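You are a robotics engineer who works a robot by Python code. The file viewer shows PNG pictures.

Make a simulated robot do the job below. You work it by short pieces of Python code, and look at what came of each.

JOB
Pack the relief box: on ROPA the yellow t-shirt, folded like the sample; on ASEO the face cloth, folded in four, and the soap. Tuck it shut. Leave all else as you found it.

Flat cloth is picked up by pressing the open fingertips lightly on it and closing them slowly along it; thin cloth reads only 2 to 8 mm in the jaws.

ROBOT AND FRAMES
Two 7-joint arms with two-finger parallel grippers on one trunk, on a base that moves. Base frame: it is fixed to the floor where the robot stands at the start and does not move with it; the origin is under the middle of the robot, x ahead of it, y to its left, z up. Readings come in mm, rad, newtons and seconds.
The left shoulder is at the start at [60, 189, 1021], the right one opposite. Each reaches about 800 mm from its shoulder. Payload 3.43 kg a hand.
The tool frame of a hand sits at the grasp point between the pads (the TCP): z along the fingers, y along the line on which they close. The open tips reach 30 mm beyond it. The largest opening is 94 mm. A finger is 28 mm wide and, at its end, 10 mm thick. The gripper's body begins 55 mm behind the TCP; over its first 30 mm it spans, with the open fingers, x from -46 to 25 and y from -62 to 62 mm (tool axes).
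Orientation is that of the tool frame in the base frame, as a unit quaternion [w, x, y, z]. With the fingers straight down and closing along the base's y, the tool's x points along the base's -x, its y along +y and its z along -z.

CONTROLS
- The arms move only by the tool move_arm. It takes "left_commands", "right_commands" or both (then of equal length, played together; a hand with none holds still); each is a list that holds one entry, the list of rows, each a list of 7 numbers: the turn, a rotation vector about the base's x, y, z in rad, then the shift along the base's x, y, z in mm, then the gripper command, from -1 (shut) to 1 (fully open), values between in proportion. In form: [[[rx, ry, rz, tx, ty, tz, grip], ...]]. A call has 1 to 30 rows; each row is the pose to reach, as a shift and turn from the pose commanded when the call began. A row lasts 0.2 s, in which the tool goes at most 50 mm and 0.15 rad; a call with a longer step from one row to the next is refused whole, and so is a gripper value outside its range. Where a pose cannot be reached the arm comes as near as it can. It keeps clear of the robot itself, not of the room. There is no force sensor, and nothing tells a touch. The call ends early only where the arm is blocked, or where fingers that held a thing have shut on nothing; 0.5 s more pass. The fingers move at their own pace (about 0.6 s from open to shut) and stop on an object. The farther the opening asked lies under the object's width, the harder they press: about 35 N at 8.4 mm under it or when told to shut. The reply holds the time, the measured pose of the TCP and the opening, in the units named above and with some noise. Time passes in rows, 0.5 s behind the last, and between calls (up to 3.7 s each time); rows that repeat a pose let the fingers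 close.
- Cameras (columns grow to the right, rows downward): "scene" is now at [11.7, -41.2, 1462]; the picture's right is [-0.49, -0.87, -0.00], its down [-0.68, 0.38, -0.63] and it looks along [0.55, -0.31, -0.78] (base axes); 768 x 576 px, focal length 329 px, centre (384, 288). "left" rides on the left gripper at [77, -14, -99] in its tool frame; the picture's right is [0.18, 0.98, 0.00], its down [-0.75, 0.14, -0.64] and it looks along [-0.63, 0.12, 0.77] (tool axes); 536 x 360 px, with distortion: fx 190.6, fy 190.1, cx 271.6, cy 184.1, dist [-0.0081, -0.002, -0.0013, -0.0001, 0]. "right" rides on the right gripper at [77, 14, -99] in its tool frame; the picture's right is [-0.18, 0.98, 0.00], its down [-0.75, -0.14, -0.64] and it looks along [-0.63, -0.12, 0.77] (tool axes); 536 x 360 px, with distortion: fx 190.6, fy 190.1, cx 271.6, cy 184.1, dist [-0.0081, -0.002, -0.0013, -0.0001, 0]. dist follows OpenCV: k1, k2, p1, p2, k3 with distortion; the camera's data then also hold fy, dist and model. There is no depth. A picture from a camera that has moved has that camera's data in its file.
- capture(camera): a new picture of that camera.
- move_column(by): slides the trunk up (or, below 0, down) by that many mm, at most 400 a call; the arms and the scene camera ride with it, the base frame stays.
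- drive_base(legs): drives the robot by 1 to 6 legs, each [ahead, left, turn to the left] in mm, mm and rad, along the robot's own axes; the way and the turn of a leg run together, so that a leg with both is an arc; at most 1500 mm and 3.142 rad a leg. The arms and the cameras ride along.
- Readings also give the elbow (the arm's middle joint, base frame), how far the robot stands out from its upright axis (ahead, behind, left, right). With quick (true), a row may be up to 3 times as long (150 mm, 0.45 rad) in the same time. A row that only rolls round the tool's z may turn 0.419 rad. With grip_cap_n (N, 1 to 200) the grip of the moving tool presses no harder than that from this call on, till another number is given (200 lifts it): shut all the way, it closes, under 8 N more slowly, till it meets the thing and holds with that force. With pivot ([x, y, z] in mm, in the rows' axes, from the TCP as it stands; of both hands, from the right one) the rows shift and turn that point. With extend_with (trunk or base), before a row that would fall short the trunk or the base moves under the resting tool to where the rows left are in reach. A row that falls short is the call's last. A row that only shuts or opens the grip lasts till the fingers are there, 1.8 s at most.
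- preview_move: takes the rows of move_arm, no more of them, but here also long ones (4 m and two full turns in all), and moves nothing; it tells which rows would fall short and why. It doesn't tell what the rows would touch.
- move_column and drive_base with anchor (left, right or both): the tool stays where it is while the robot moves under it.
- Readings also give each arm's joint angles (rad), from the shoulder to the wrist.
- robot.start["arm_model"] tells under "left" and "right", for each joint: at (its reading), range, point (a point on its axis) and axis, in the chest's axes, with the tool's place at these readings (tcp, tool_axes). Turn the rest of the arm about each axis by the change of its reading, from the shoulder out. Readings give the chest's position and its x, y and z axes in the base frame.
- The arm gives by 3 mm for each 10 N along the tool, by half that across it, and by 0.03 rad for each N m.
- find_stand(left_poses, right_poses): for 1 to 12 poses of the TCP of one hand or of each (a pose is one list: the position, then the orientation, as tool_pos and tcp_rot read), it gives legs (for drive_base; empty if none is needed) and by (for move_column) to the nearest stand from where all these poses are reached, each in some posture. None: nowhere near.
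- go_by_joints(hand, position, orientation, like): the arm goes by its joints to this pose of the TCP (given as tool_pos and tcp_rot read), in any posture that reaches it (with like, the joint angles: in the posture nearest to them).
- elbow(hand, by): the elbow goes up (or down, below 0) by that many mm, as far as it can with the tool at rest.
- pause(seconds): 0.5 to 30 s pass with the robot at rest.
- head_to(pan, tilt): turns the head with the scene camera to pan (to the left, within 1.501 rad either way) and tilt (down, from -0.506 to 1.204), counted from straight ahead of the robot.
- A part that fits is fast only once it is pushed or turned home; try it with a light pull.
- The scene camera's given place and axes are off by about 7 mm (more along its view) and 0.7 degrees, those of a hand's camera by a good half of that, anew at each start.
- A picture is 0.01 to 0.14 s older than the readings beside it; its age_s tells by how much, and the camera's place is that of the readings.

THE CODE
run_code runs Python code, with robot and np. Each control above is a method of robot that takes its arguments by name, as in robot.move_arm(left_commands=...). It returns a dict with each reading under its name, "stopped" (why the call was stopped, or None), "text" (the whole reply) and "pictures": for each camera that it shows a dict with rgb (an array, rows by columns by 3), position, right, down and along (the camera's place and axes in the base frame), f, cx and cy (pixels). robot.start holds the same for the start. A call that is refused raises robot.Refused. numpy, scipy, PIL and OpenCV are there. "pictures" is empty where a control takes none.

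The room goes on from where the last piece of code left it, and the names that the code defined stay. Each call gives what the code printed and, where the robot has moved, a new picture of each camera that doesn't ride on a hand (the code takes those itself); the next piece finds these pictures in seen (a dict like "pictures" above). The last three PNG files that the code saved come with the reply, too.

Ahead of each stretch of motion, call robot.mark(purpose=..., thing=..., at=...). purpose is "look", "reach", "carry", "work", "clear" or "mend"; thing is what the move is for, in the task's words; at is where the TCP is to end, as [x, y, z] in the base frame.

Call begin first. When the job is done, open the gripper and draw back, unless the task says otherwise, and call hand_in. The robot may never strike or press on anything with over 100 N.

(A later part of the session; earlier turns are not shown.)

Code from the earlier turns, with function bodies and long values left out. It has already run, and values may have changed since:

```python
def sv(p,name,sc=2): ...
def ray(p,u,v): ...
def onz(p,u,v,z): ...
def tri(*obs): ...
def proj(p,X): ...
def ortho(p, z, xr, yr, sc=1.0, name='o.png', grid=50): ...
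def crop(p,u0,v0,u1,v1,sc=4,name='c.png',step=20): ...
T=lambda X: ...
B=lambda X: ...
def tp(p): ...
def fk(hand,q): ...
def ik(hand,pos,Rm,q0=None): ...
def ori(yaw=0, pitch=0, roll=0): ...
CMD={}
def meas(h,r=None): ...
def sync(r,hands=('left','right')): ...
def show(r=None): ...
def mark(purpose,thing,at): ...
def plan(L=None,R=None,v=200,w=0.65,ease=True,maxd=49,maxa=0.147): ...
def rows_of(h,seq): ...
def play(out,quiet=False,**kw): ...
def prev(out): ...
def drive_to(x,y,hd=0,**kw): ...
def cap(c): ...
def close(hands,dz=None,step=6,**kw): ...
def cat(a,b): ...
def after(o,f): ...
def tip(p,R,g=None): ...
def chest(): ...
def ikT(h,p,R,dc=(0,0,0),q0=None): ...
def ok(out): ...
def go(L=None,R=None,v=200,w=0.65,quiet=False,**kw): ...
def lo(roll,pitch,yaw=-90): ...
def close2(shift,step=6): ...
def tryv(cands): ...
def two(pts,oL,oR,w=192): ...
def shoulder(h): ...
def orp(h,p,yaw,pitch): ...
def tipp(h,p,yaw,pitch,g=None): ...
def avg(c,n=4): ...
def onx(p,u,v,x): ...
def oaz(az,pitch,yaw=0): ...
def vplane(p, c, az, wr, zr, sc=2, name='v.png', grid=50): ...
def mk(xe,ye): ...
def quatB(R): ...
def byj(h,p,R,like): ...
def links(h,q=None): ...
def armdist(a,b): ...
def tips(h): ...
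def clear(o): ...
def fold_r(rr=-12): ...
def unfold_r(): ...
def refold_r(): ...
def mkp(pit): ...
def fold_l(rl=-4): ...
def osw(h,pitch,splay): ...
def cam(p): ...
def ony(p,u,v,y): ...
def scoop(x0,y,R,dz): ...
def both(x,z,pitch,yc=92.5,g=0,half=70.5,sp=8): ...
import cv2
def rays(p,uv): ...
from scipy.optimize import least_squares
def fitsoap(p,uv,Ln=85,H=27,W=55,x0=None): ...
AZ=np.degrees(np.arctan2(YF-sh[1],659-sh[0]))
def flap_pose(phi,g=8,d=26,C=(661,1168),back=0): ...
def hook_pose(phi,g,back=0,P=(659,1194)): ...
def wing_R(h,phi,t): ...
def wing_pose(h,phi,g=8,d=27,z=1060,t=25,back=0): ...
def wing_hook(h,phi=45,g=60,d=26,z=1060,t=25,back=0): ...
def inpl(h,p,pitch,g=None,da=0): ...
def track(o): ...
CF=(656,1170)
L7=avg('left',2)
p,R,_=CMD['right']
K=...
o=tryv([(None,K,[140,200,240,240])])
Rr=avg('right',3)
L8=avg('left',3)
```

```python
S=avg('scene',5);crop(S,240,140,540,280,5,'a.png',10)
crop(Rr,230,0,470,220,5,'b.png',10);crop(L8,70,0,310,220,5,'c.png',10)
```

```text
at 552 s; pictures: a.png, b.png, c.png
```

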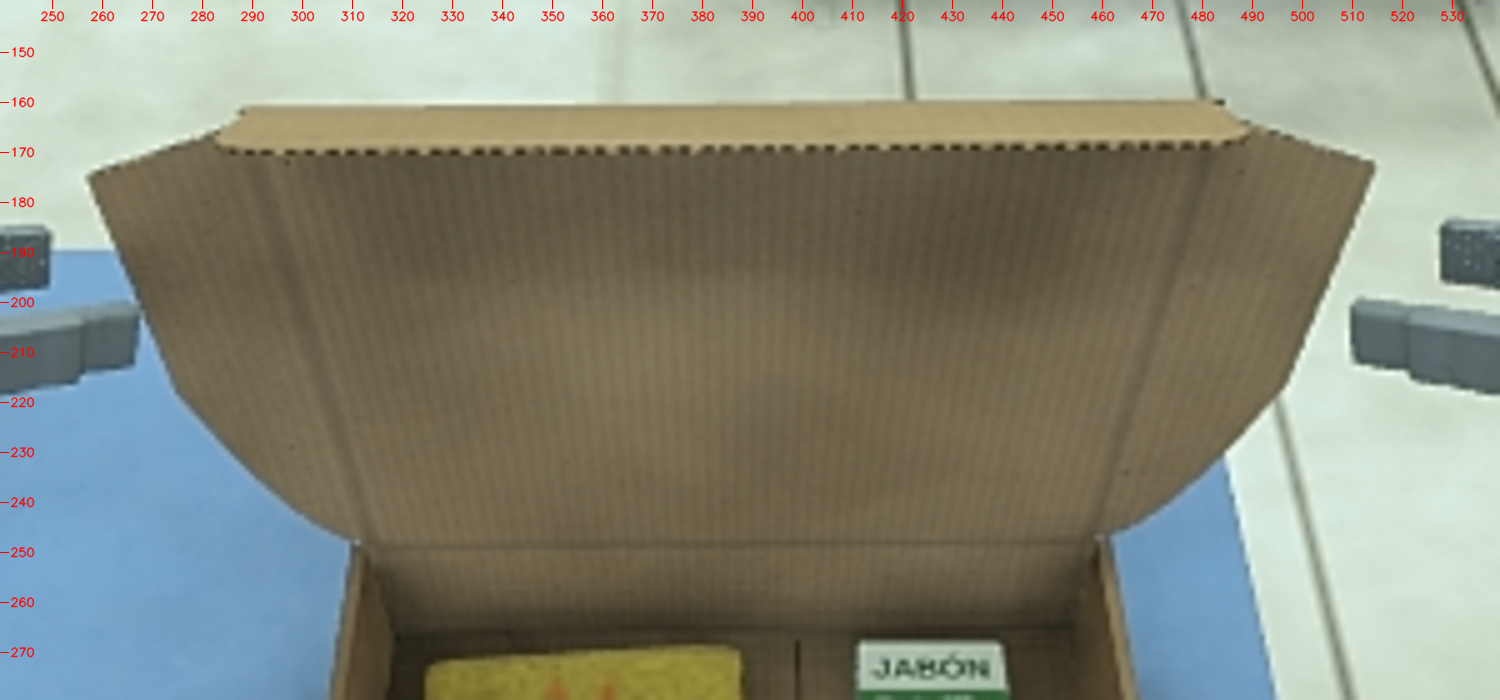

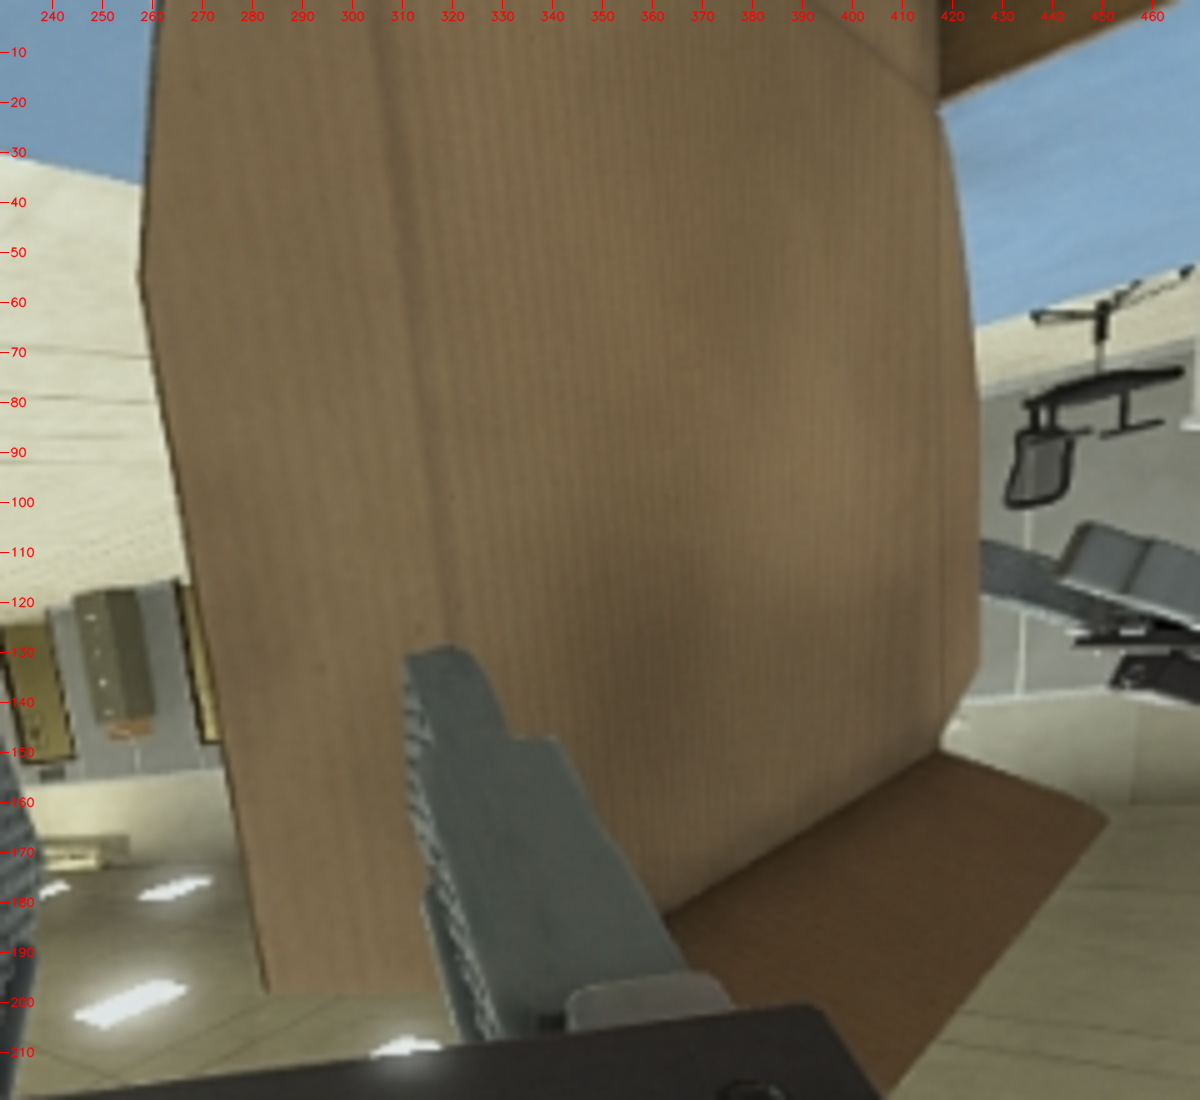

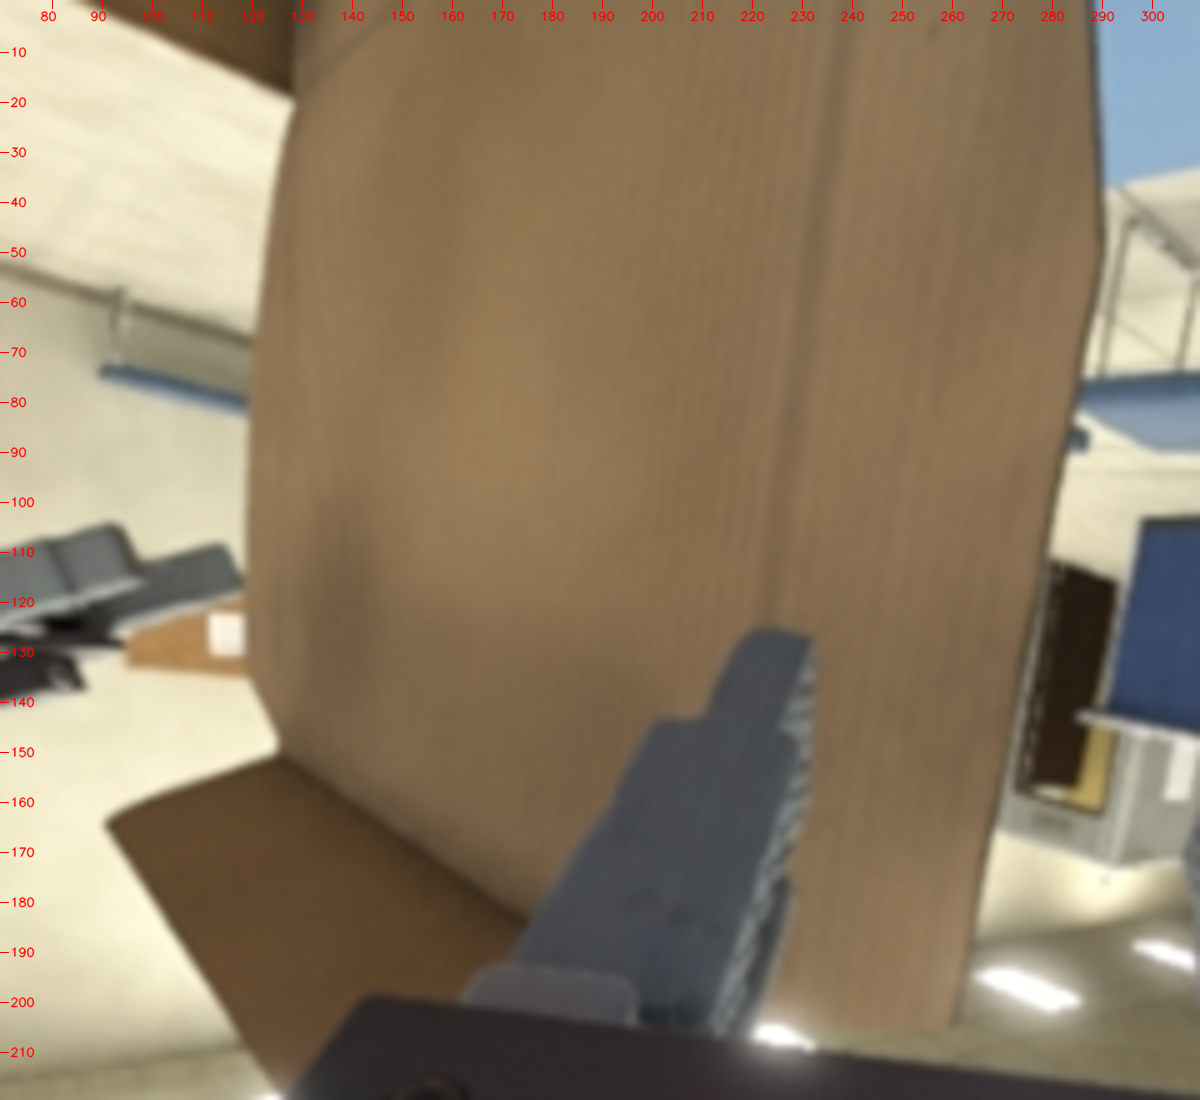

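```python
def lidpt(th,s,y,w=0,H=(659,-500,882)):
    a=np.radians(th);es=np.array([-np.cos(a),0,np.sin(a)]);ew=np.array([-np.sin(a),0,-np.cos(a)])
    return np.array(H,float)+s*es+w*ew+np.array([0,y,0])
def wingpt(th,sg,ph,s,w,**k):
    a=np.radians(ph);return lidpt(th,s,sg*(199+w*np.cos(a)),w*np.sin(a),**k)
def flappt(th,ph,y,w,**k):
    a=np.radians(ph);return lidpt(th,286+w*np.cos(a),y,w*np.sin(a),**k)
def model(th,pf,pl,pr,H=(659,-500,882)):
    k=dict(H=H);L=[]
    L.append([lidpt(th,s,y,**k) for s,y in ((0,199),(286,199),(286,-199),(0,-199),(0,199))])
    for sg,ph in ((1,pl),(-1,pr)): L.append([wingpt(th,sg,ph,s,w,**k) for s,w in ((0,8),(22,32),(60,53),(122,73),(252,73),(279,0))])
    L.append([flappt(th,pf,y,w,**k) for y,w in ((195,0),(194,58),(184,73),(-184,73),(-194,58),(-195,0))])
    H=np.array(H,float)
    L.append([H+np.array([x,y,0]) for x,y in ((0,210.5),(-294,210.5),(-294,-210.5),(0,-210.5))])
    L.append([H+np.array([x,y,0]) for x,y in ((0,201.5),(-290,201.5),(-290,-201.5),(0,-201.5))])
    L.append([H+np.array([-294,y,z]) for y,z in ((210.5,0),(210.5,-82),(-210.5,-82),(-210.5,0))])
    return L
def overlay(p,L,name,box=None,sc=2):
    im=cv2.resize(np.ascontiguousarray(p['rgb'].astype(np.uint8)),None,fx=sc,fy=sc,interpolation=cv2.INTER_CUBIC)
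    for pl in L:
        Q=np.vstack([np.linspace(pl[i],pl[i+1],12) for i in range(len(pl)-1)]);uv=(proj(p,Q)+0.5)*sc
        for a,b in zip(uv[:-1],uv[1:]):
            if min(a.min(),b.min())>-3000: cv2.line(im,tuple(int(x) for x in a),tuple(int(x) for x in b),(255,0,0),1,cv2.LINE_AA)
    if box: im=im[box[1]*sc:box[3]*sc,box[0]*sc:box[2]*sc]
    from PIL import Image as I;I.fromarray(im).save(name)
def fit(obs,x0):
    def f(x):
        r=[]
        for i,(p,l) in enumerate(obs):
            H=np.array([659,-500,882])+x[2+3*i:5+3*i]
            for fn,uv in l: r+=list(proj(p,fn(x[0],x[1],H))-np.array(uv))
        return np.array(r)
    s=least_squares(f,x0);return s.x,np.round(s.fun,1)
W=lambda sg,s,w:(lambda th,pf,H:wingpt(th,sg,0,s,w,H=H))
F=lambda y,w:(lambda th,pf,H:flappt(th,pf,y,w,H=H))
obs=[(S,[(W(1,252,73),(257,174.5)),(W(-1,252,73),(514.7,172)),(W(1,122,73),(275,218.5)),(W(-1,122,73),(496.5,217.5)),(W(1,286,0),(288,161)),(W(-1,286,0),(484.5,159.5)),(W(1,0,0),(314,249)),(W(-1,0,0),(458.5,247.5)),(F(0,73),(386,169.5))]),
(Rr,[(W(-1,252,73),(282.7,198)),(W(-1,122,73),(257.5,56)),(W(1,252,73),(425.3,133)),(W(1,286,0),(417.5,149.5)),(W(1,0,10),(417,21)),(F(187,72),(451,163.5))]),
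(L8,[(W(1,252,73),(261.5,204.5)),(W(1,122,73),(290.3,51)),(W(-1,252,73),(119,134.5)),(W(-1,286,0),(125.5,150)),(W(-1,0,10),(128.5,19.5)),(F(-187,72),(90.5,164))])]
x,r=fit(obs,np.r_[88,72,np.zeros(9)]);print(np.round(x,1),r)
overlay(S,model(x[0],x[1],0,0,np.array([659,-500,882])+x[2:5]),'a.png',(240,140,540,380),4)
```

```text
[88.3 62.8 -2.2 -0.3  0.2  4.5  3.8  5.6  7.2  9.8  7.8] [ 0.2 -0.2  0.3  2.2 -0.3 -1.2  0.4 -0.3 -0.2 -0.4  0.1  1.1 -0.3 -0.9 -1.   0.6  0.4 -1.   0.7  1.  -0.5  0.6  0.1 -1.4  0.4 -0.7 -0.1 -0.3 -0.5
 -1.7  2.2 -3.   0.9  2.6 -2.8 -1.5 -1.7  0.4 -3.8  1.1 -0.  -0.2]
at 552 s; pictures: a.png
```

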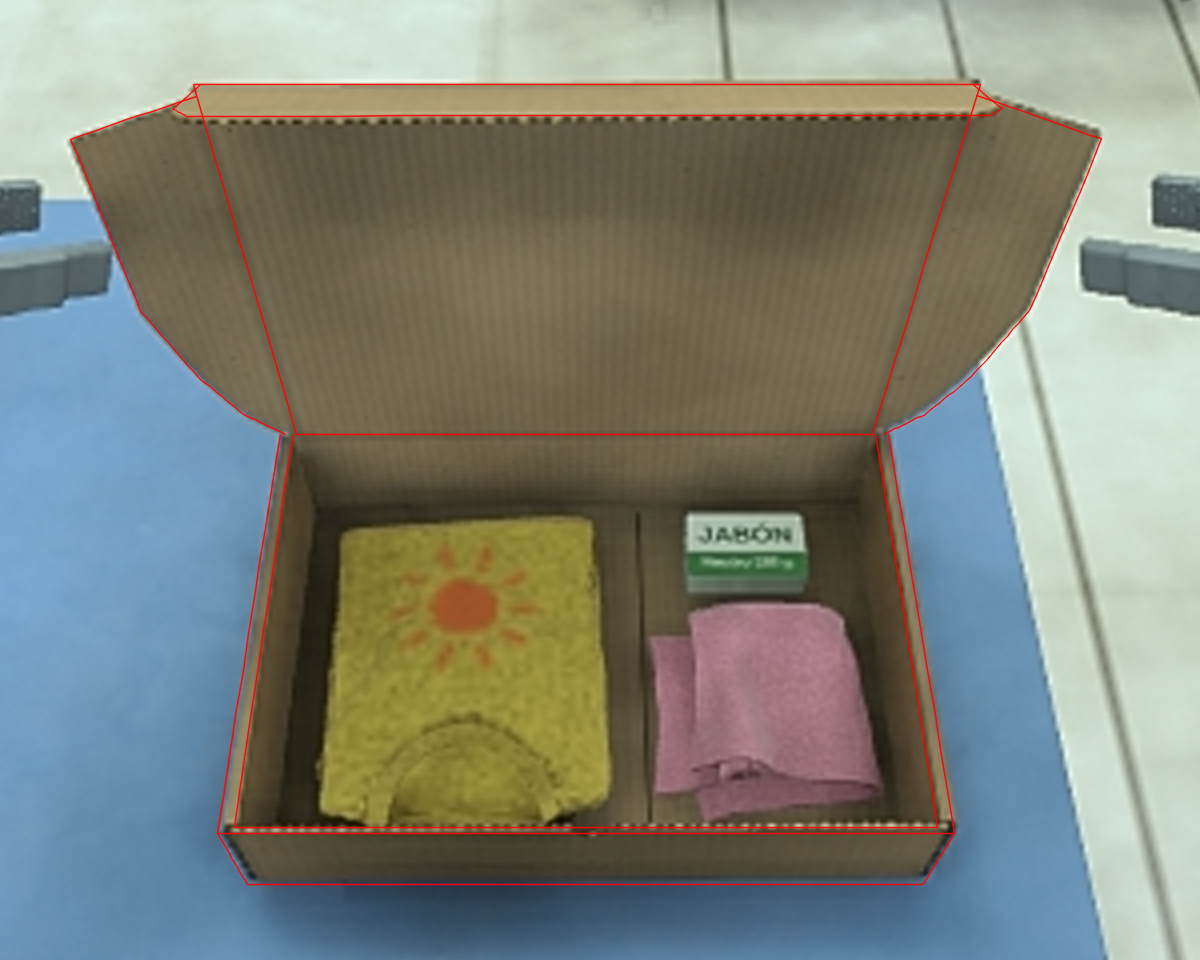

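```python
HH={'left':np.array([666,-491,887.]),'right':np.array([663,-496.5,886.])}
SG={'left':1,'right':-1}
def axes(h,th):
    a=np.radians(th);return np.array([-np.cos(a),0,np.sin(a)]),np.array([-np.sin(a),0,-np.cos(a)]),np.array([0,SG[h],0.])
def lidR(h,th,al,be):
    es,ew,o=axes(h,th);a,b=np.radians([al,be]);e=-o*np.cos(a)+ew*np.sin(a)
    z=e*np.cos(b)-es*np.sin(b);x=-es*np.cos(b)-e*np.sin(b);n=-ew*np.cos(a)-o*np.sin(a)
    return np.c_[x,np.cross(z,x),z],n
def wkey(h,th,al,be,g,r,psi,s,ref=0):
    # ref=0: tip centre, ref=-1: near finger's inner tip edge, at polar (r,psi) about the wing crease
    es,ew,o=axes(h,th);R,n=lidR(h,th,al,be);q=np.radians(psi)
    P=HH[h]+s*es+199*o+r*(o*np.cos(q)+ew*np.sin(q))
    return tip(P-ref*g/2*n,R,g)
def boxpts(x,y,z,n=(3,2,3)):
    return np.array([[a,b,c] for a in np.linspace(*x,n[0]) for b in np.linspace(*y,n[1]) for c in np.linspace(*z,n[2])])
def handpts(h,key):
    p,R,g=key;parts={}
    for nm,sg in (('f+',1),('f-',-1)):
        parts[nm]=np.vstack([boxpts((-13,13),(sg*g/2,sg*(g/2+10)),(13,30),(3,3,5)),boxpts((-14,14),(sg*g/2,sg*(g/2+17)),(-55,13),(3,3,14))])
    parts['body']=boxpts((-46,25),(-62,62),(-100,-55),(6,9,4))
    parts['wrist']=np.array([[42*np.cos(a),42*np.sin(a),z] for a in np.linspace(0,6.28,12) for z in np.linspace(-240,-100,8)])
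    cy=-14 if h=='left' else 14
    parts['cam']=boxpts((57,100),(cy-20,cy+20),(-125,-85),(3,3,3))
    return {k:v@R.T+p for k,v in parts.items()}
from scipy.spatial import cKDTree
def panels(th,pf,pw,H):
    k=dict(H=H);P={}
    P['lid']=np.array([lidpt(th,s,y,**k) for s in np.arange(0,287,4.) for y in np.linspace(-199,199,101)])
    wm=lambda s:np.interp(s,[0,22,60,122,252,279],[8,32,53,73,73,0])
    P['wing']=np.array([wingpt(th,sg,pw,s,w,**k) for sg in (1,-1) for s in np.arange(0,280,3.) for w in np.linspace(0,wm(s),20)])
    P['flap']=np.array([flappt(th,pf,y,w,**k) for y in np.linspace(-195,195,99) for w in np.linspace(0,73,20)])
    P['wall']=np.array([H+np.array([x,sg*y,z]) for sg in (1,-1) for x in np.linspace(-294,0,75) for y,z in ((201.5,0),(206,0),(210.5,0),(210.5,-10),(210.5,-25),(210.5,-45))]+[H+np.array([x,y,z]) for x in (-292,0) for y in np.linspace(-210,210,105) for z in (0,-10,-20,-40)])
    return {n:cKDTree(v) for n,v in P.items()}
def gaps(h,key,PN,lim=25):
    out=[]
    for a,v in handpts(h,key).items():
        for b,t in PN.items():
            d=t.query(v)[0].min()
            if d<lim: out.append('%s-%s %.0f'%(a,b,d))
    return ', '.join(out)
TH0=88.3;BE=32;SW=185
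def Wr(h):
    return [wkey(h,TH0,-45,BE,60,27,9,SW,-1)]+[wkey(h,TH0,-a,BE,9,28,a,SW) for a in (56,70,85,100,112,123)]
def Wb(h):
    return [wkey(h,TH0,-102,BE,36,34,98,SW),wkey(h,TH0,-80,BE,56,50,74,SW+5),wkey(h,TH0,-62,30,66,92,62,SW+15),wkey(h,TH0,-40,27,75,100,52,SW+22,-1),wkey(h,TH0,-25,25,75,84,38,SW+25,-1)]
h='left'
for k,pw in zip(Wr(h)+Wb(h),(0,50,64,79,94,106,117,80,60,60,60,60)):
    print(np.round(k[0]),pw,gaps(h,k,panels(TH0,63,pw,HH[h])))
o=tryv([(Wr('left')+Wb('left'),Wr('right')+Wb('right'),140)])
track(o)
```

```text
[ 659. -226. 1088.] 0 f+-wing 24, f--lid 16, f--wing 2
[ 616. -262. 1086.] 50 f+-lid 22, f+-wing 1, f--lid 22, f--wing 7, body-wing 14
[ 610. -274. 1086.] 64 f+-lid 22, f+-wing 1, f--lid 22, f--wing 7, body-wing 14
[ 607. -287. 1086.] 79 f+-lid 22, f+-wing 1, f--lid 21, f--wing 7, body-wing 14
[ 607. -301. 1086.] 94 f+-lid 22, f+-wing 1, f--lid 18, f--wing 7, body-wing 14
[ 611. -312. 1086.] 106 f+-lid 21, f+-wing 1, f--lid 14, f--wing 7, body-wing 14
[ 615. -321. 1086.] 117 f+-lid 20, f+-wing 1, f--lid 10, f--wing 7, body-wing 14, body-flap 22
[ 602. -302. 1086.] 80 f+-wing 1, f--lid 21, f--wing 25, body-wing 23
[ 587. -274. 1091.] 60 f+-wing 8
[ 555. -237. 1099.] 60 
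[ 592. -186. 1106.] 60 f--wing 23
[ 630. -185. 1109.] 60 f--wing 21
0 ok
0  [ 638 -193 1097] [ 0.64 -1.77 -1.09  0.89] e0 [ 634 -796 1097] [ 0.6  -1.77 -1.1   0.89] e0 378
1  [ 656 -213 1090] [ 0.66 -1.77 -1.02  0.94] e0 [ 653 -775 1089] [ 0.62 -1.77 -1.02  0.93] e0 378
2  [ 657 -232 1087] [ 0.61 -1.74 -0.94  0.93] e0 [ 654 -755 1086] [ 0.57 -1.73 -0.94  0.92] e0 378
3  [ 629 -253 1087] [ 0.45 -1.55 -0.84  0.79] e0 [ 626 -735 1086] [ 0.4  -1.55 -0.85  0.79] e0 378
4  [ 614 -265 1086] [ 0.33 -1.35 -0.77  0.68] e0 [ 611 -723 1085] [ 0.28 -1.35 -0.77  0.69] e0 378
5  [ 611 -271 1086] [ 0.25 -1.11 -0.68  0.58] e0 [ 608 -717 1085] [ 0.19 -1.12 -0.68  0.59] e0 378
6  [ 609 -277 1086] [ 0.17 -0.84 -0.61  0.45] e0 [ 606 -711 1085] [ 0.11 -0.85 -0.6   0.47] e0 378
7  [ 607 -284 1086] [ 0.1  -0.51 -0.55  0.29] e0 [ 604 -704 1085] [ 0.04 -0.52 -0.53  0.3 ] e0 378
8  [ 607 -291 1086] [ 0.08 -0.13 -0.52  0.08] e0 [ 604 -697 1085] [ 0.01 -0.13 -0.5   0.08] e0 378
9  [ 607 -298 1086] [ 0.11  0.26 -0.53 -0.15] e0 [ 604 -689 1085] [ 0.05  0.27 -0.52 -0.15] e0 352
10  [ 608 -305 1086] [ 0.16  0.61 -0.58 -0.33] e0 [ 605 -682 1085] [ 0.11  0.63 -0.57 -0.34] e0 293
11  [ 610 -312 1086] [ 0.24  0.92 -0.64 -0.48] e0 [ 607 -676 1085] [ 0.19  0.93 -0.64 -0.49] e0 235
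12  [ 614 -319 1086] [ 0.32  1.19 -0.71 -0.6 ] e0 [ 611 -668 1085] [ 0.27  1.2  -0.71 -0.61] e0 179
13  [ 614 -320 1086] [ 0.32  1.19 -0.71 -0.6 ] e0 [ 611 -667 1085] [ 0.27  1.2  -0.71 -0.61] e0 178
14  [ 609 -313 1086] [ 0.23  0.92 -0.64 -0.47] e0 [ 606 -674 1085] [ 0.18  0.93 -0.64 -0.49] e0 233
15  [ 603 -304 1086] [ 0.15  0.59 -0.59 -0.31] e0 [ 600 -683 1085] [ 0.1   0.61 -0.58 -0.33] e0 295
16  [ 598 -296 1087] [ 0.11  0.23 -0.56 -0.12] e0 [ 595 -692 1086] [ 0.05  0.24 -0.54 -0.13] e0 357
17  [ 594 -286 1088] [ 0.1  -0.16 -0.56  0.08] e0 [ 591 -701 1087] [ 0.04 -0.16 -0.55  0.09] e0 378
18  [ 588 -276 1090] [ 0.13 -0.53 -0.6   0.27] e0 [ 585 -712 1089] [ 0.08 -0.54 -0.6   0.28] e0 378
19  [ 575 -262 1093] [ 0.16 -0.86 -0.7   0.4 ] e0 [ 572 -726 1092] [ 0.11 -0.87 -0.69  0.41] e0 378
20  [ 559 -246 1097] [ 0.19 -1.16 -0.8   0.49] e0 [ 556 -742 1096] [ 0.15 -1.16 -0.8   0.5 ] e0 378
21  [ 557 -228 1100] [ 0.28 -1.41 -0.91  0.58] e0 [ 554 -760 1099] [ 0.23 -1.41 -0.91  0.58] e0 378
22  [ 568 -205 1103] [ 0.4  -1.63 -1.02  0.67] e0 [ 565 -782 1102] [ 0.36 -1.63 -1.02  0.67] e0 378
23  [ 585 -188 1105] [ 0.54 -1.79 -1.14  0.76] e0 [ 582 -799 1104] [ 0.51 -1.79 -1.14  0.76] e0 378
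24  [ 601 -186 1107] [ 0.67 -1.89 -1.26  0.83] e0 [ 598 -802 1106] [ 0.64 -1.89 -1.26  0.83] e0 378
25  [ 621 -185 1108] [ 0.82 -1.97 -1.38  0.91] e0 [ 618 -802 1107] [ 0.79 -1.97 -1.38  0.9 ] e0 378
26  [ 630 -185 1109] [ 0.9  -2.   -1.45  0.95] e0 [ 627 -802 1108] [ 0.87 -2.   -1.45  0.94] e0 378
at 552 s; pictures: scene
```

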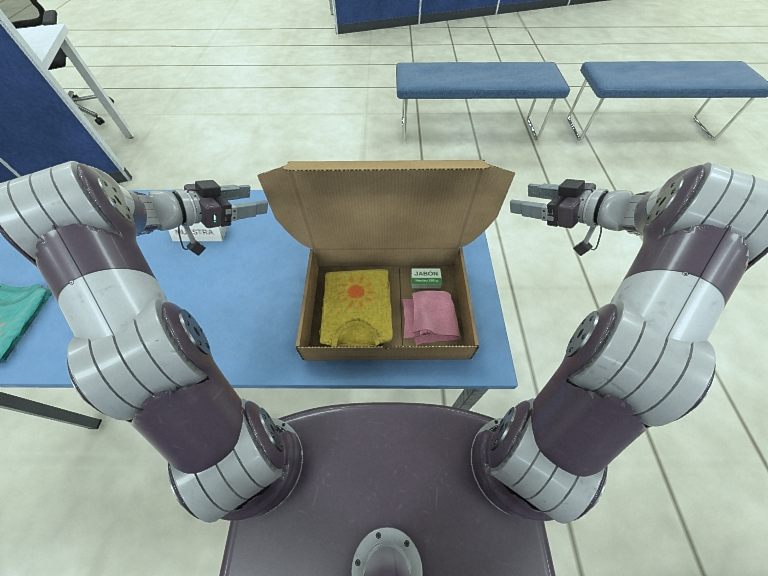

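```python
mark('work','box lid wings',Wr('right')[-1][0])
KL=Wr('left')+Wb('left')[:3];KR=Wr('right')+Wb('right')[:3]
o=ok(plan(KL,KR,[110,70,70,70,70,70,70,90,90,110],w=0.55))
play(o,grip_cap_n=200)
S=avg('scene',3);crop(S,240,140,540,380,4,'a.png',10)
Rr=avg('right',2);sv(Rr,'r.png');L8=avg('left',2);sv(L8,'l.png')
```

```text
t 558.1 stopped None chest [  56.163 -495.494 1156.4  ] hd 0.002599022162105502
  left [ 555.7 -237.4 1098.9] err [ 0.2 -0.8  0.1] rot err 0.004 gap 64.3 q [0.497, 0.133, 0.574, 1.894, -1.34, -0.848, 0.592]
  right [ 552.4 -751.6 1097.7] err [-0.1 -0.8 -0.1] rot err 0.006 gap 67.0 q [0.503, 0.077, 0.661, 1.859, -1.337, -0.853, 0.592]
at 558 s; pictures: scene, a.png, r.png, l.png
```

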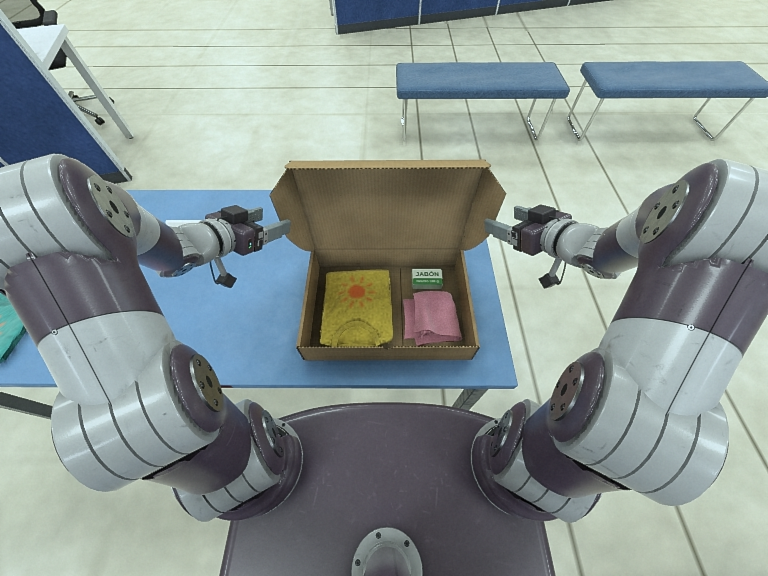

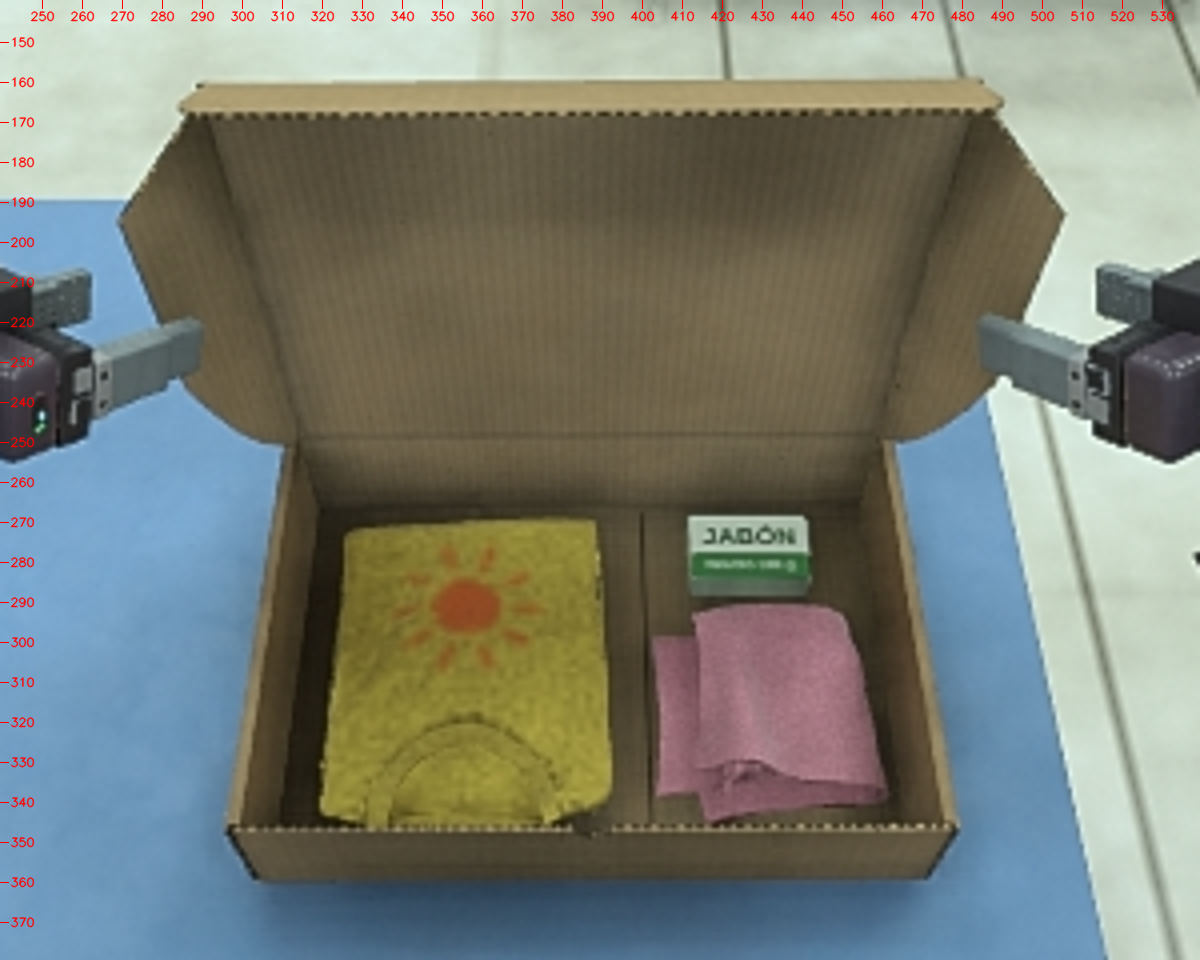

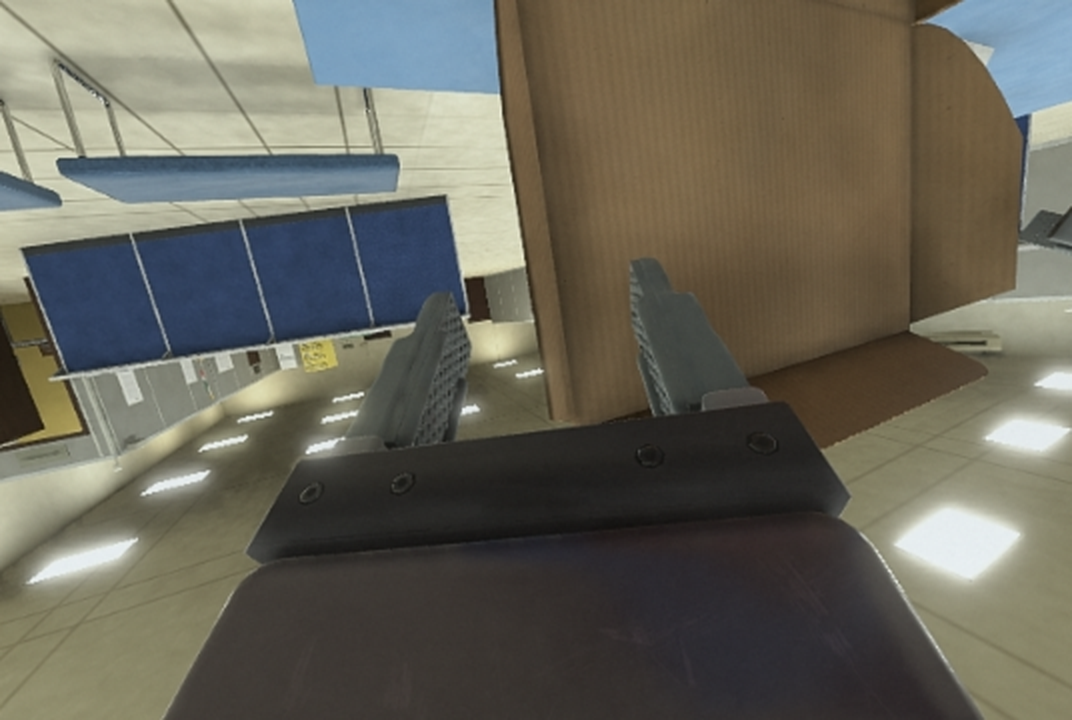

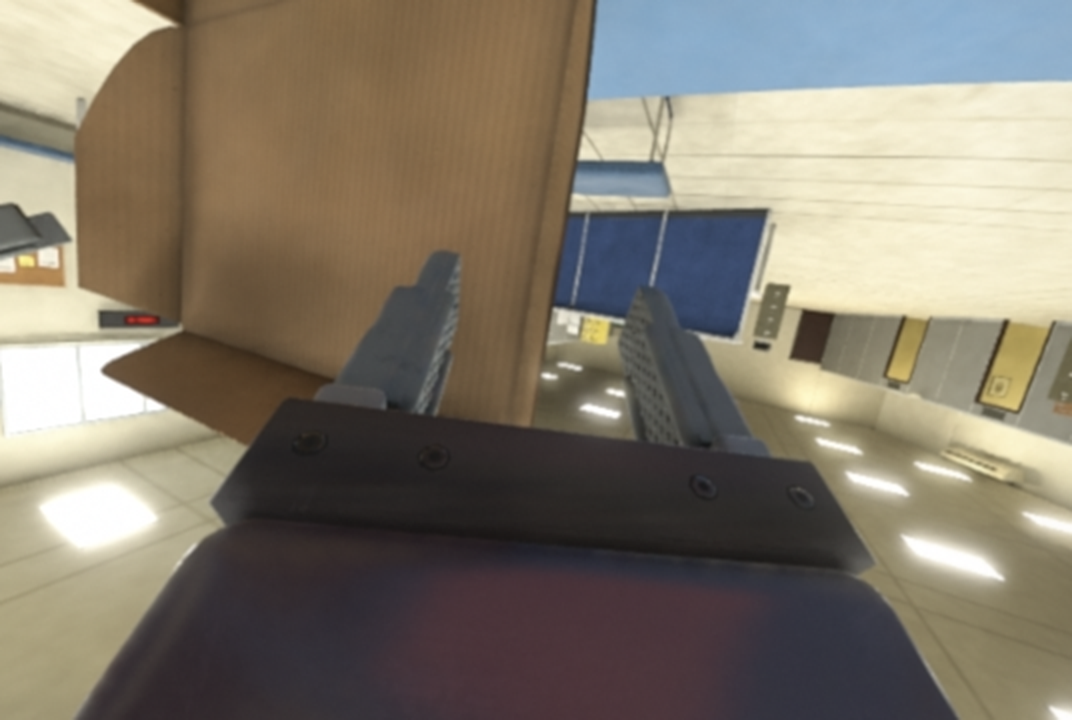

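```python
HS=np.array([657,-501.5,882.])
for sg,uv in ((1,(269.3,195)),(-1,(505.8,193))):
    s=least_squares(lambda x:proj(S,wingpt(x[0],sg,x[1],252,73,H=HS))-np.array(uv),[88,60]);print(sg,s.x)
overlay(S,model(88.5,63,58,58,HS),'a.png',(240,140,540,380),4)
overlay(Rr,model(88.5,63,58,58,HH['right']),'r.png',None,2)
overlay(L8,model(88.5,63,58,58,HH['left']),'l.png',None,2)
```

```text
1 [88.384 58.705]
-1 [88.955 55.258]
at 558 s; pictures: a.png, r.png, l.png
```

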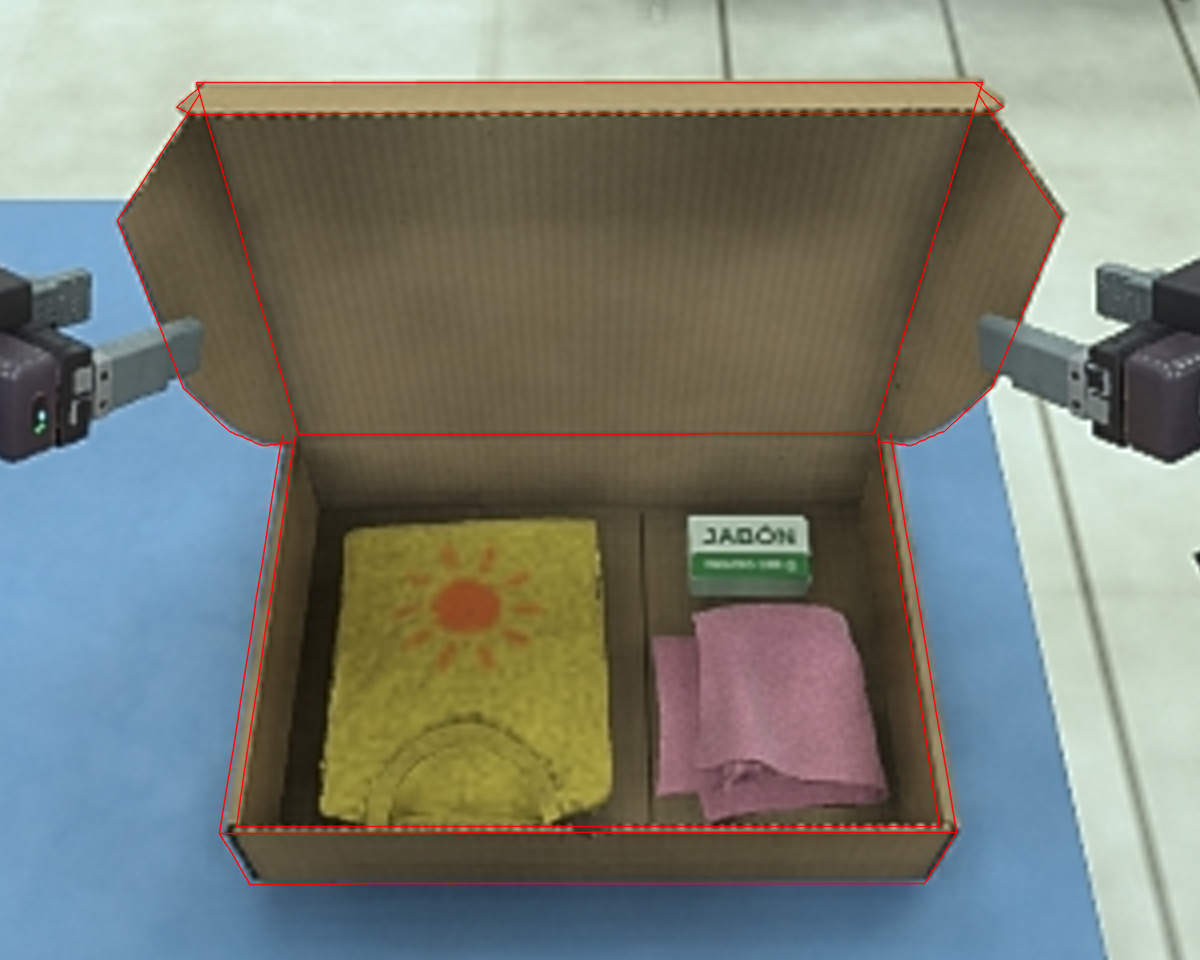

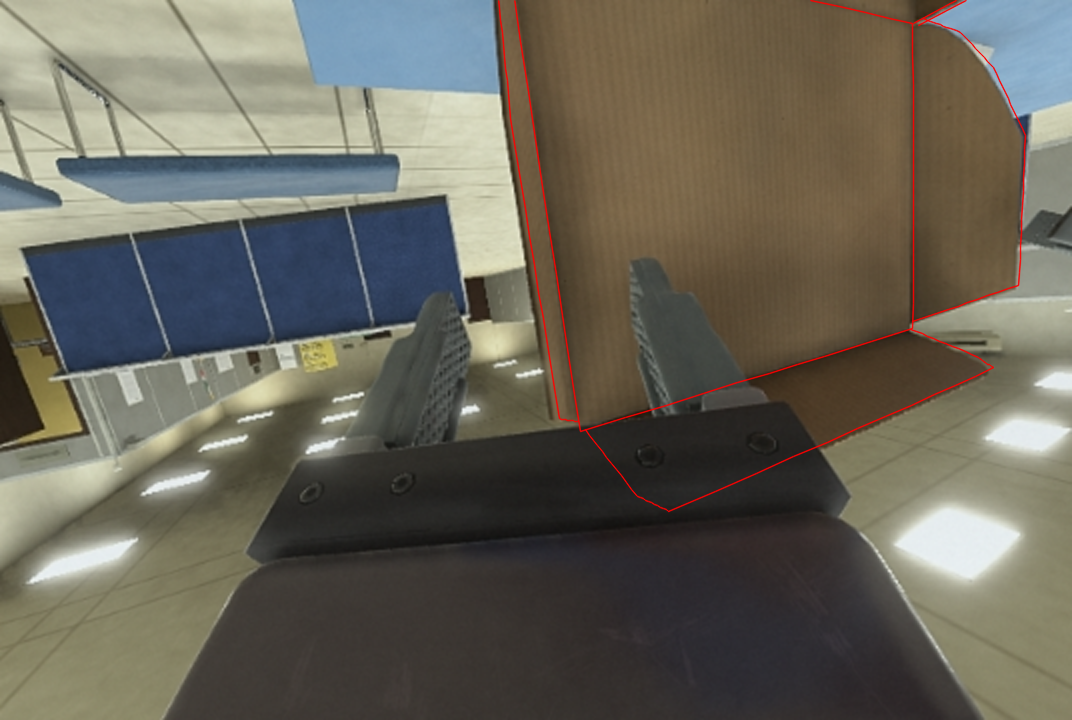

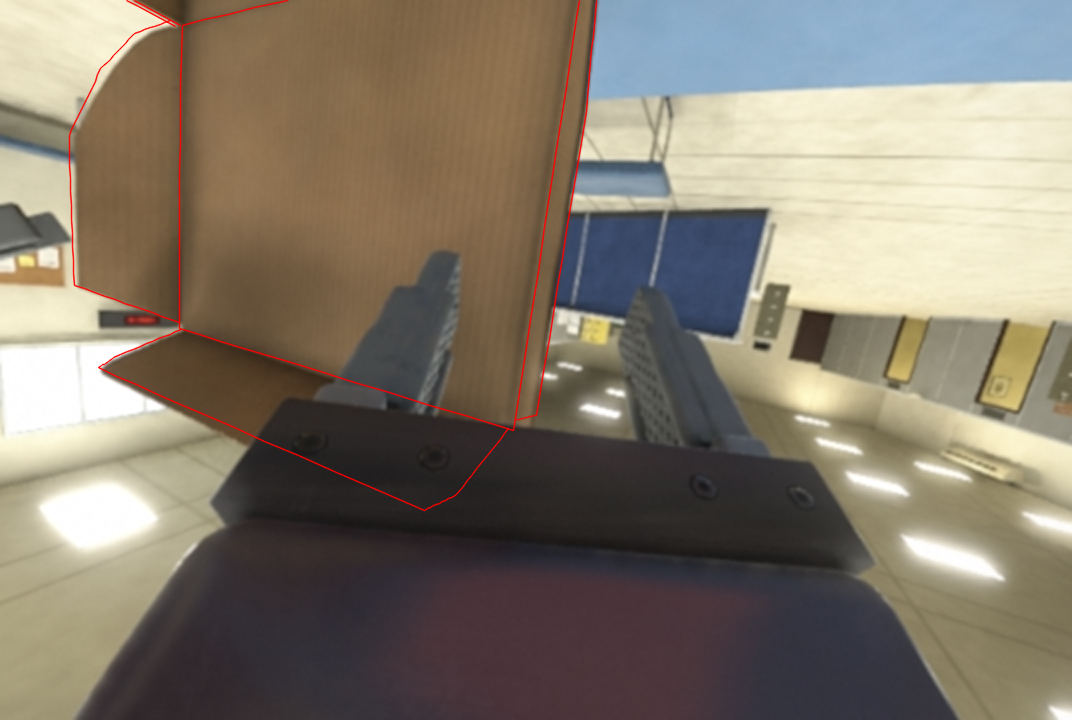

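```python
def pkey(h,th,al,be,g,ph,r=50,s=215,off=0):
    # near fingertip touching the wing's outer face (wing at fold ph), off = stand-off
    es,ew,o=axes(h,th);R,n=lidR(h,th,al,be);q=np.radians(ph)
    u=o*np.cos(q)+ew*np.sin(q);m=-o*np.sin(q)+ew*np.cos(q)
    sup=max((a*11*R[:,0]+b*4*n)@m for a in (-1,1) for b in (-1,1))
    P=HH[h]+s*es+199*o+r*u-(sup+1.5+off)*m   # centre of the near fingertip
    return tip(P+(g/2+5)*n,R,g)
def Pin(h):
    return [wkey(h,TH0,-44,27,74,98,56,SW+22,-1),pkey(h,TH0,-30,24,75,57,r=66,off=20),pkey(h,TH0,-25,22,75,57,r=51,off=3),pkey(h,86,-22,22,75,78),pkey(h,82,-18,21,75,97),pkey(h,74,-12,20,75,98)]
def Pdn(h):
    return [pkey(h,62,2,19,76,98),pkey(h,50,16,18,76,98),pkey(h,37,30,16,76,97),pkey(h,25,40,15,76,95)]
h='left'
for k,th,pw in zip(Pin(h)+Pdn(h),(88.3,88.3,88.3,86,82,74,62,50,37,25),(57,57,57,78,97,98,98,98,97,95)):
    print(np.round(k[0]),th,pw,gaps(h,k,panels(th,63,pw,HH[h])))
o=plan(Pin('left'),Pin('right'),[140,130,90,80,80,100]);ok(o)
PN=panels(88.3,63,57,HH['left'])
for i,k in enumerate(o['left'][:9]): print(i,gaps('left',k,PN))
o2=tryv([(Pin('left')+Pdn('left'),Pin('right')+Pdn('right'),140)])
track(o2)
```

```text
[ 586. -192. 1105.] 88.3 57 f--wing 19
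[ 642. -188. 1114.] 88.3 57 f--wing 20
[ 649. -213. 1113.] 88.3 57 f--wing 3
[ 632. -233. 1111.] 86 78 f--wing 2
[ 616. -252. 1108.] 82 97 f--wing 1
[ 590. -257. 1100.] 74 98 f--wing 1
[ 555. -266. 1082.] 62 98 f--wing 1
[ 521. -277. 1058.] 50 98 f--wing 1
[ 488. -288. 1022.] 37 97 f+-lid 18, f--wing 2
[ 465. -295.  982.] 25 95 f+-lid 10, f--wing 1
0 
1 f--wing 23
2 f--wing 17
3 f--wing 11
4 f--wing 20
5 f--wing 5
6 f--wing 1
7 f--wing 3
8 f+-lid 22, f+-wing 20, f--wing 17
0 ok
0  [ 559 -222 1100] [ 0.2  -1.46 -0.92  0.63] e0 [ 556 -765 1099] [ 0.15 -1.47 -0.92  0.64] e0 378
1  [ 572 -201 1103] [ 0.34 -1.66 -1.04  0.72] e0 [ 569 -786 1102] [ 0.3  -1.66 -1.04  0.72] e0 378
2  [ 588 -192 1106] [ 0.48 -1.79 -1.15  0.79] e0 [ 585 -796 1105] [ 0.43 -1.79 -1.15  0.79] e0 378
3  [ 619 -189 1111] [ 0.65 -1.87 -1.26  0.89] e0 [ 616 -798 1110] [ 0.61 -1.87 -1.27  0.89] e0 378
4  [ 643 -189 1114] [ 0.82 -1.93 -1.39  0.98] e0 [ 640 -798 1113] [ 0.79 -1.93 -1.39  0.97] e0 378
5  [ 647 -217 1113] [ 0.86 -1.93 -1.44  0.96] e0 [ 644 -770 1112] [ 0.82 -1.92 -1.44  0.95] e0 378
6  [ 627 -240 1111] [ 0.78 -1.91 -1.45  0.82] e0 [ 624 -748 1110] [ 0.74 -1.91 -1.45  0.82] e0 378
7  [ 609 -254 1106] [ 0.74 -1.91 -1.48  0.66] e0 [ 606 -733 1105] [ 0.7  -1.9  -1.48  0.65] e0 378
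8  [ 590 -257 1099] [ 0.72 -1.92 -1.53  0.49] e0 [ 587 -730 1098] [ 0.69 -1.92 -1.53  0.49] e0 378
9  [ 575 -261 1093] [ 0.72 -1.97 -1.56  0.36] e0 [ 572 -727 1092] [ 0.68 -1.97 -1.57  0.36] e0 378
10  [ 561 -265 1086] [ 0.72 -2.03 -1.59  0.24] e0 [ 558 -723 1085] [ 0.68 -2.03 -1.59  0.24] e0 378
11  [ 547 -269 1078] [ 0.71 -2.09 -1.6   0.12] e0 [ 544 -719 1077] [ 0.67 -2.09 -1.6   0.12] e0 378
12  [ 534 -273 1068] [ 0.68 -2.15 -1.58 -0.  ] e0 [ 531 -714 1067] [ 0.64 -2.15 -1.58 -0.  ] e0 378
13  [ 520 -278 1057] [ 0.66 -2.21 -1.55 -0.13] e0 [ 517 -710 1056] [ 0.61 -2.21 -1.55 -0.13] e0 378
14  [ 507 -282 1044] [ 0.62 -2.26 -1.49 -0.25] e0 [ 504 -705 1043] [ 0.57 -2.26 -1.49 -0.25] e0 378
15  [ 494 -287 1029] [ 0.57 -2.31 -1.41 -0.38] e0 [ 491 -701 1028] [ 0.53 -2.3  -1.42 -0.37] e0 378
16  [ 481 -291 1012] [ 0.52 -2.33 -1.31 -0.5 ] e0 [ 478 -697 1011] [ 0.48 -2.33 -1.32 -0.5 ] e0 378
17  [ 470 -294  992] [ 0.47 -2.33 -1.19 -0.64] e0 [ 467 -693  991] [ 0.42 -2.33 -1.2  -0.64] e0 378
18  [ 465 -295  982] [ 0.45 -2.32 -1.14 -0.71] e0 [ 462 -692  981] [ 0.4  -2.33 -1.14 -0.7 ] e0 378
at 558 s; pictures: scene
```

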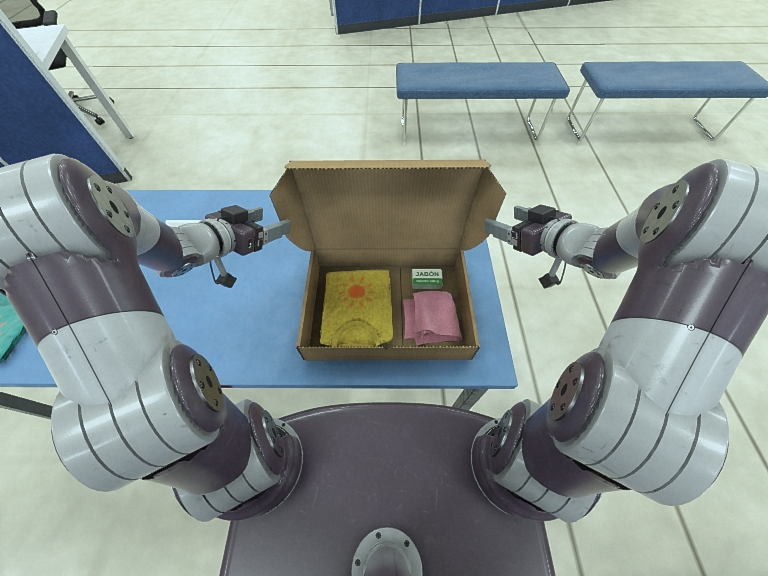

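```python
def Pin(h):
    return [wkey(h,TH0,-44,27,74,101,54,SW+22,-1),pkey(h,TH0,-30,24,75,57,r=66,off=22),pkey(h,TH0,-25,22,75,57,r=51,off=3),pkey(h,87,-22,22,75,78),pkey(h,83,-18,21,75,97),pkey(h,76,-13,20,75,98)]
mark('work','box lid wings',Pin('right')[-1][0])
go(Pin('left'),Pin('right'),[130,120,80,70,70,90])
S=avg('scene',3);overlay(S,model(76,63,98,98,HS),'a.png',(240,140,540,380),4)
Rr=avg('right',2);overlay(Rr,model(76,63,98,98,HH['right']),'r.png');L8=avg('left',2);overlay(L8,model(76,63,98,98,HH['left']),'l.png')
```

```text
t 561.0 stopped None chest [  57.302 -495.435 1156.5  ] hd 0.002599022162105502
  left [ 596.6 -257.2 1102.1] err [-0.1 -0.8  0.2] rot err 0.004 gap 74.4 q [0.513, 0.731, 0.339, 1.255, -1.918, -1.525, 0.548]
  right [ 593.7 -732.5 1100.9] err [ 0.  -1.4  0. ] rot err 0.006 gap 73.9 q [0.515, 0.698, 0.407, 1.222, -1.92, -1.531, 0.546]
at 561 s; pictures: scene, a.png, r.png, l.png
```

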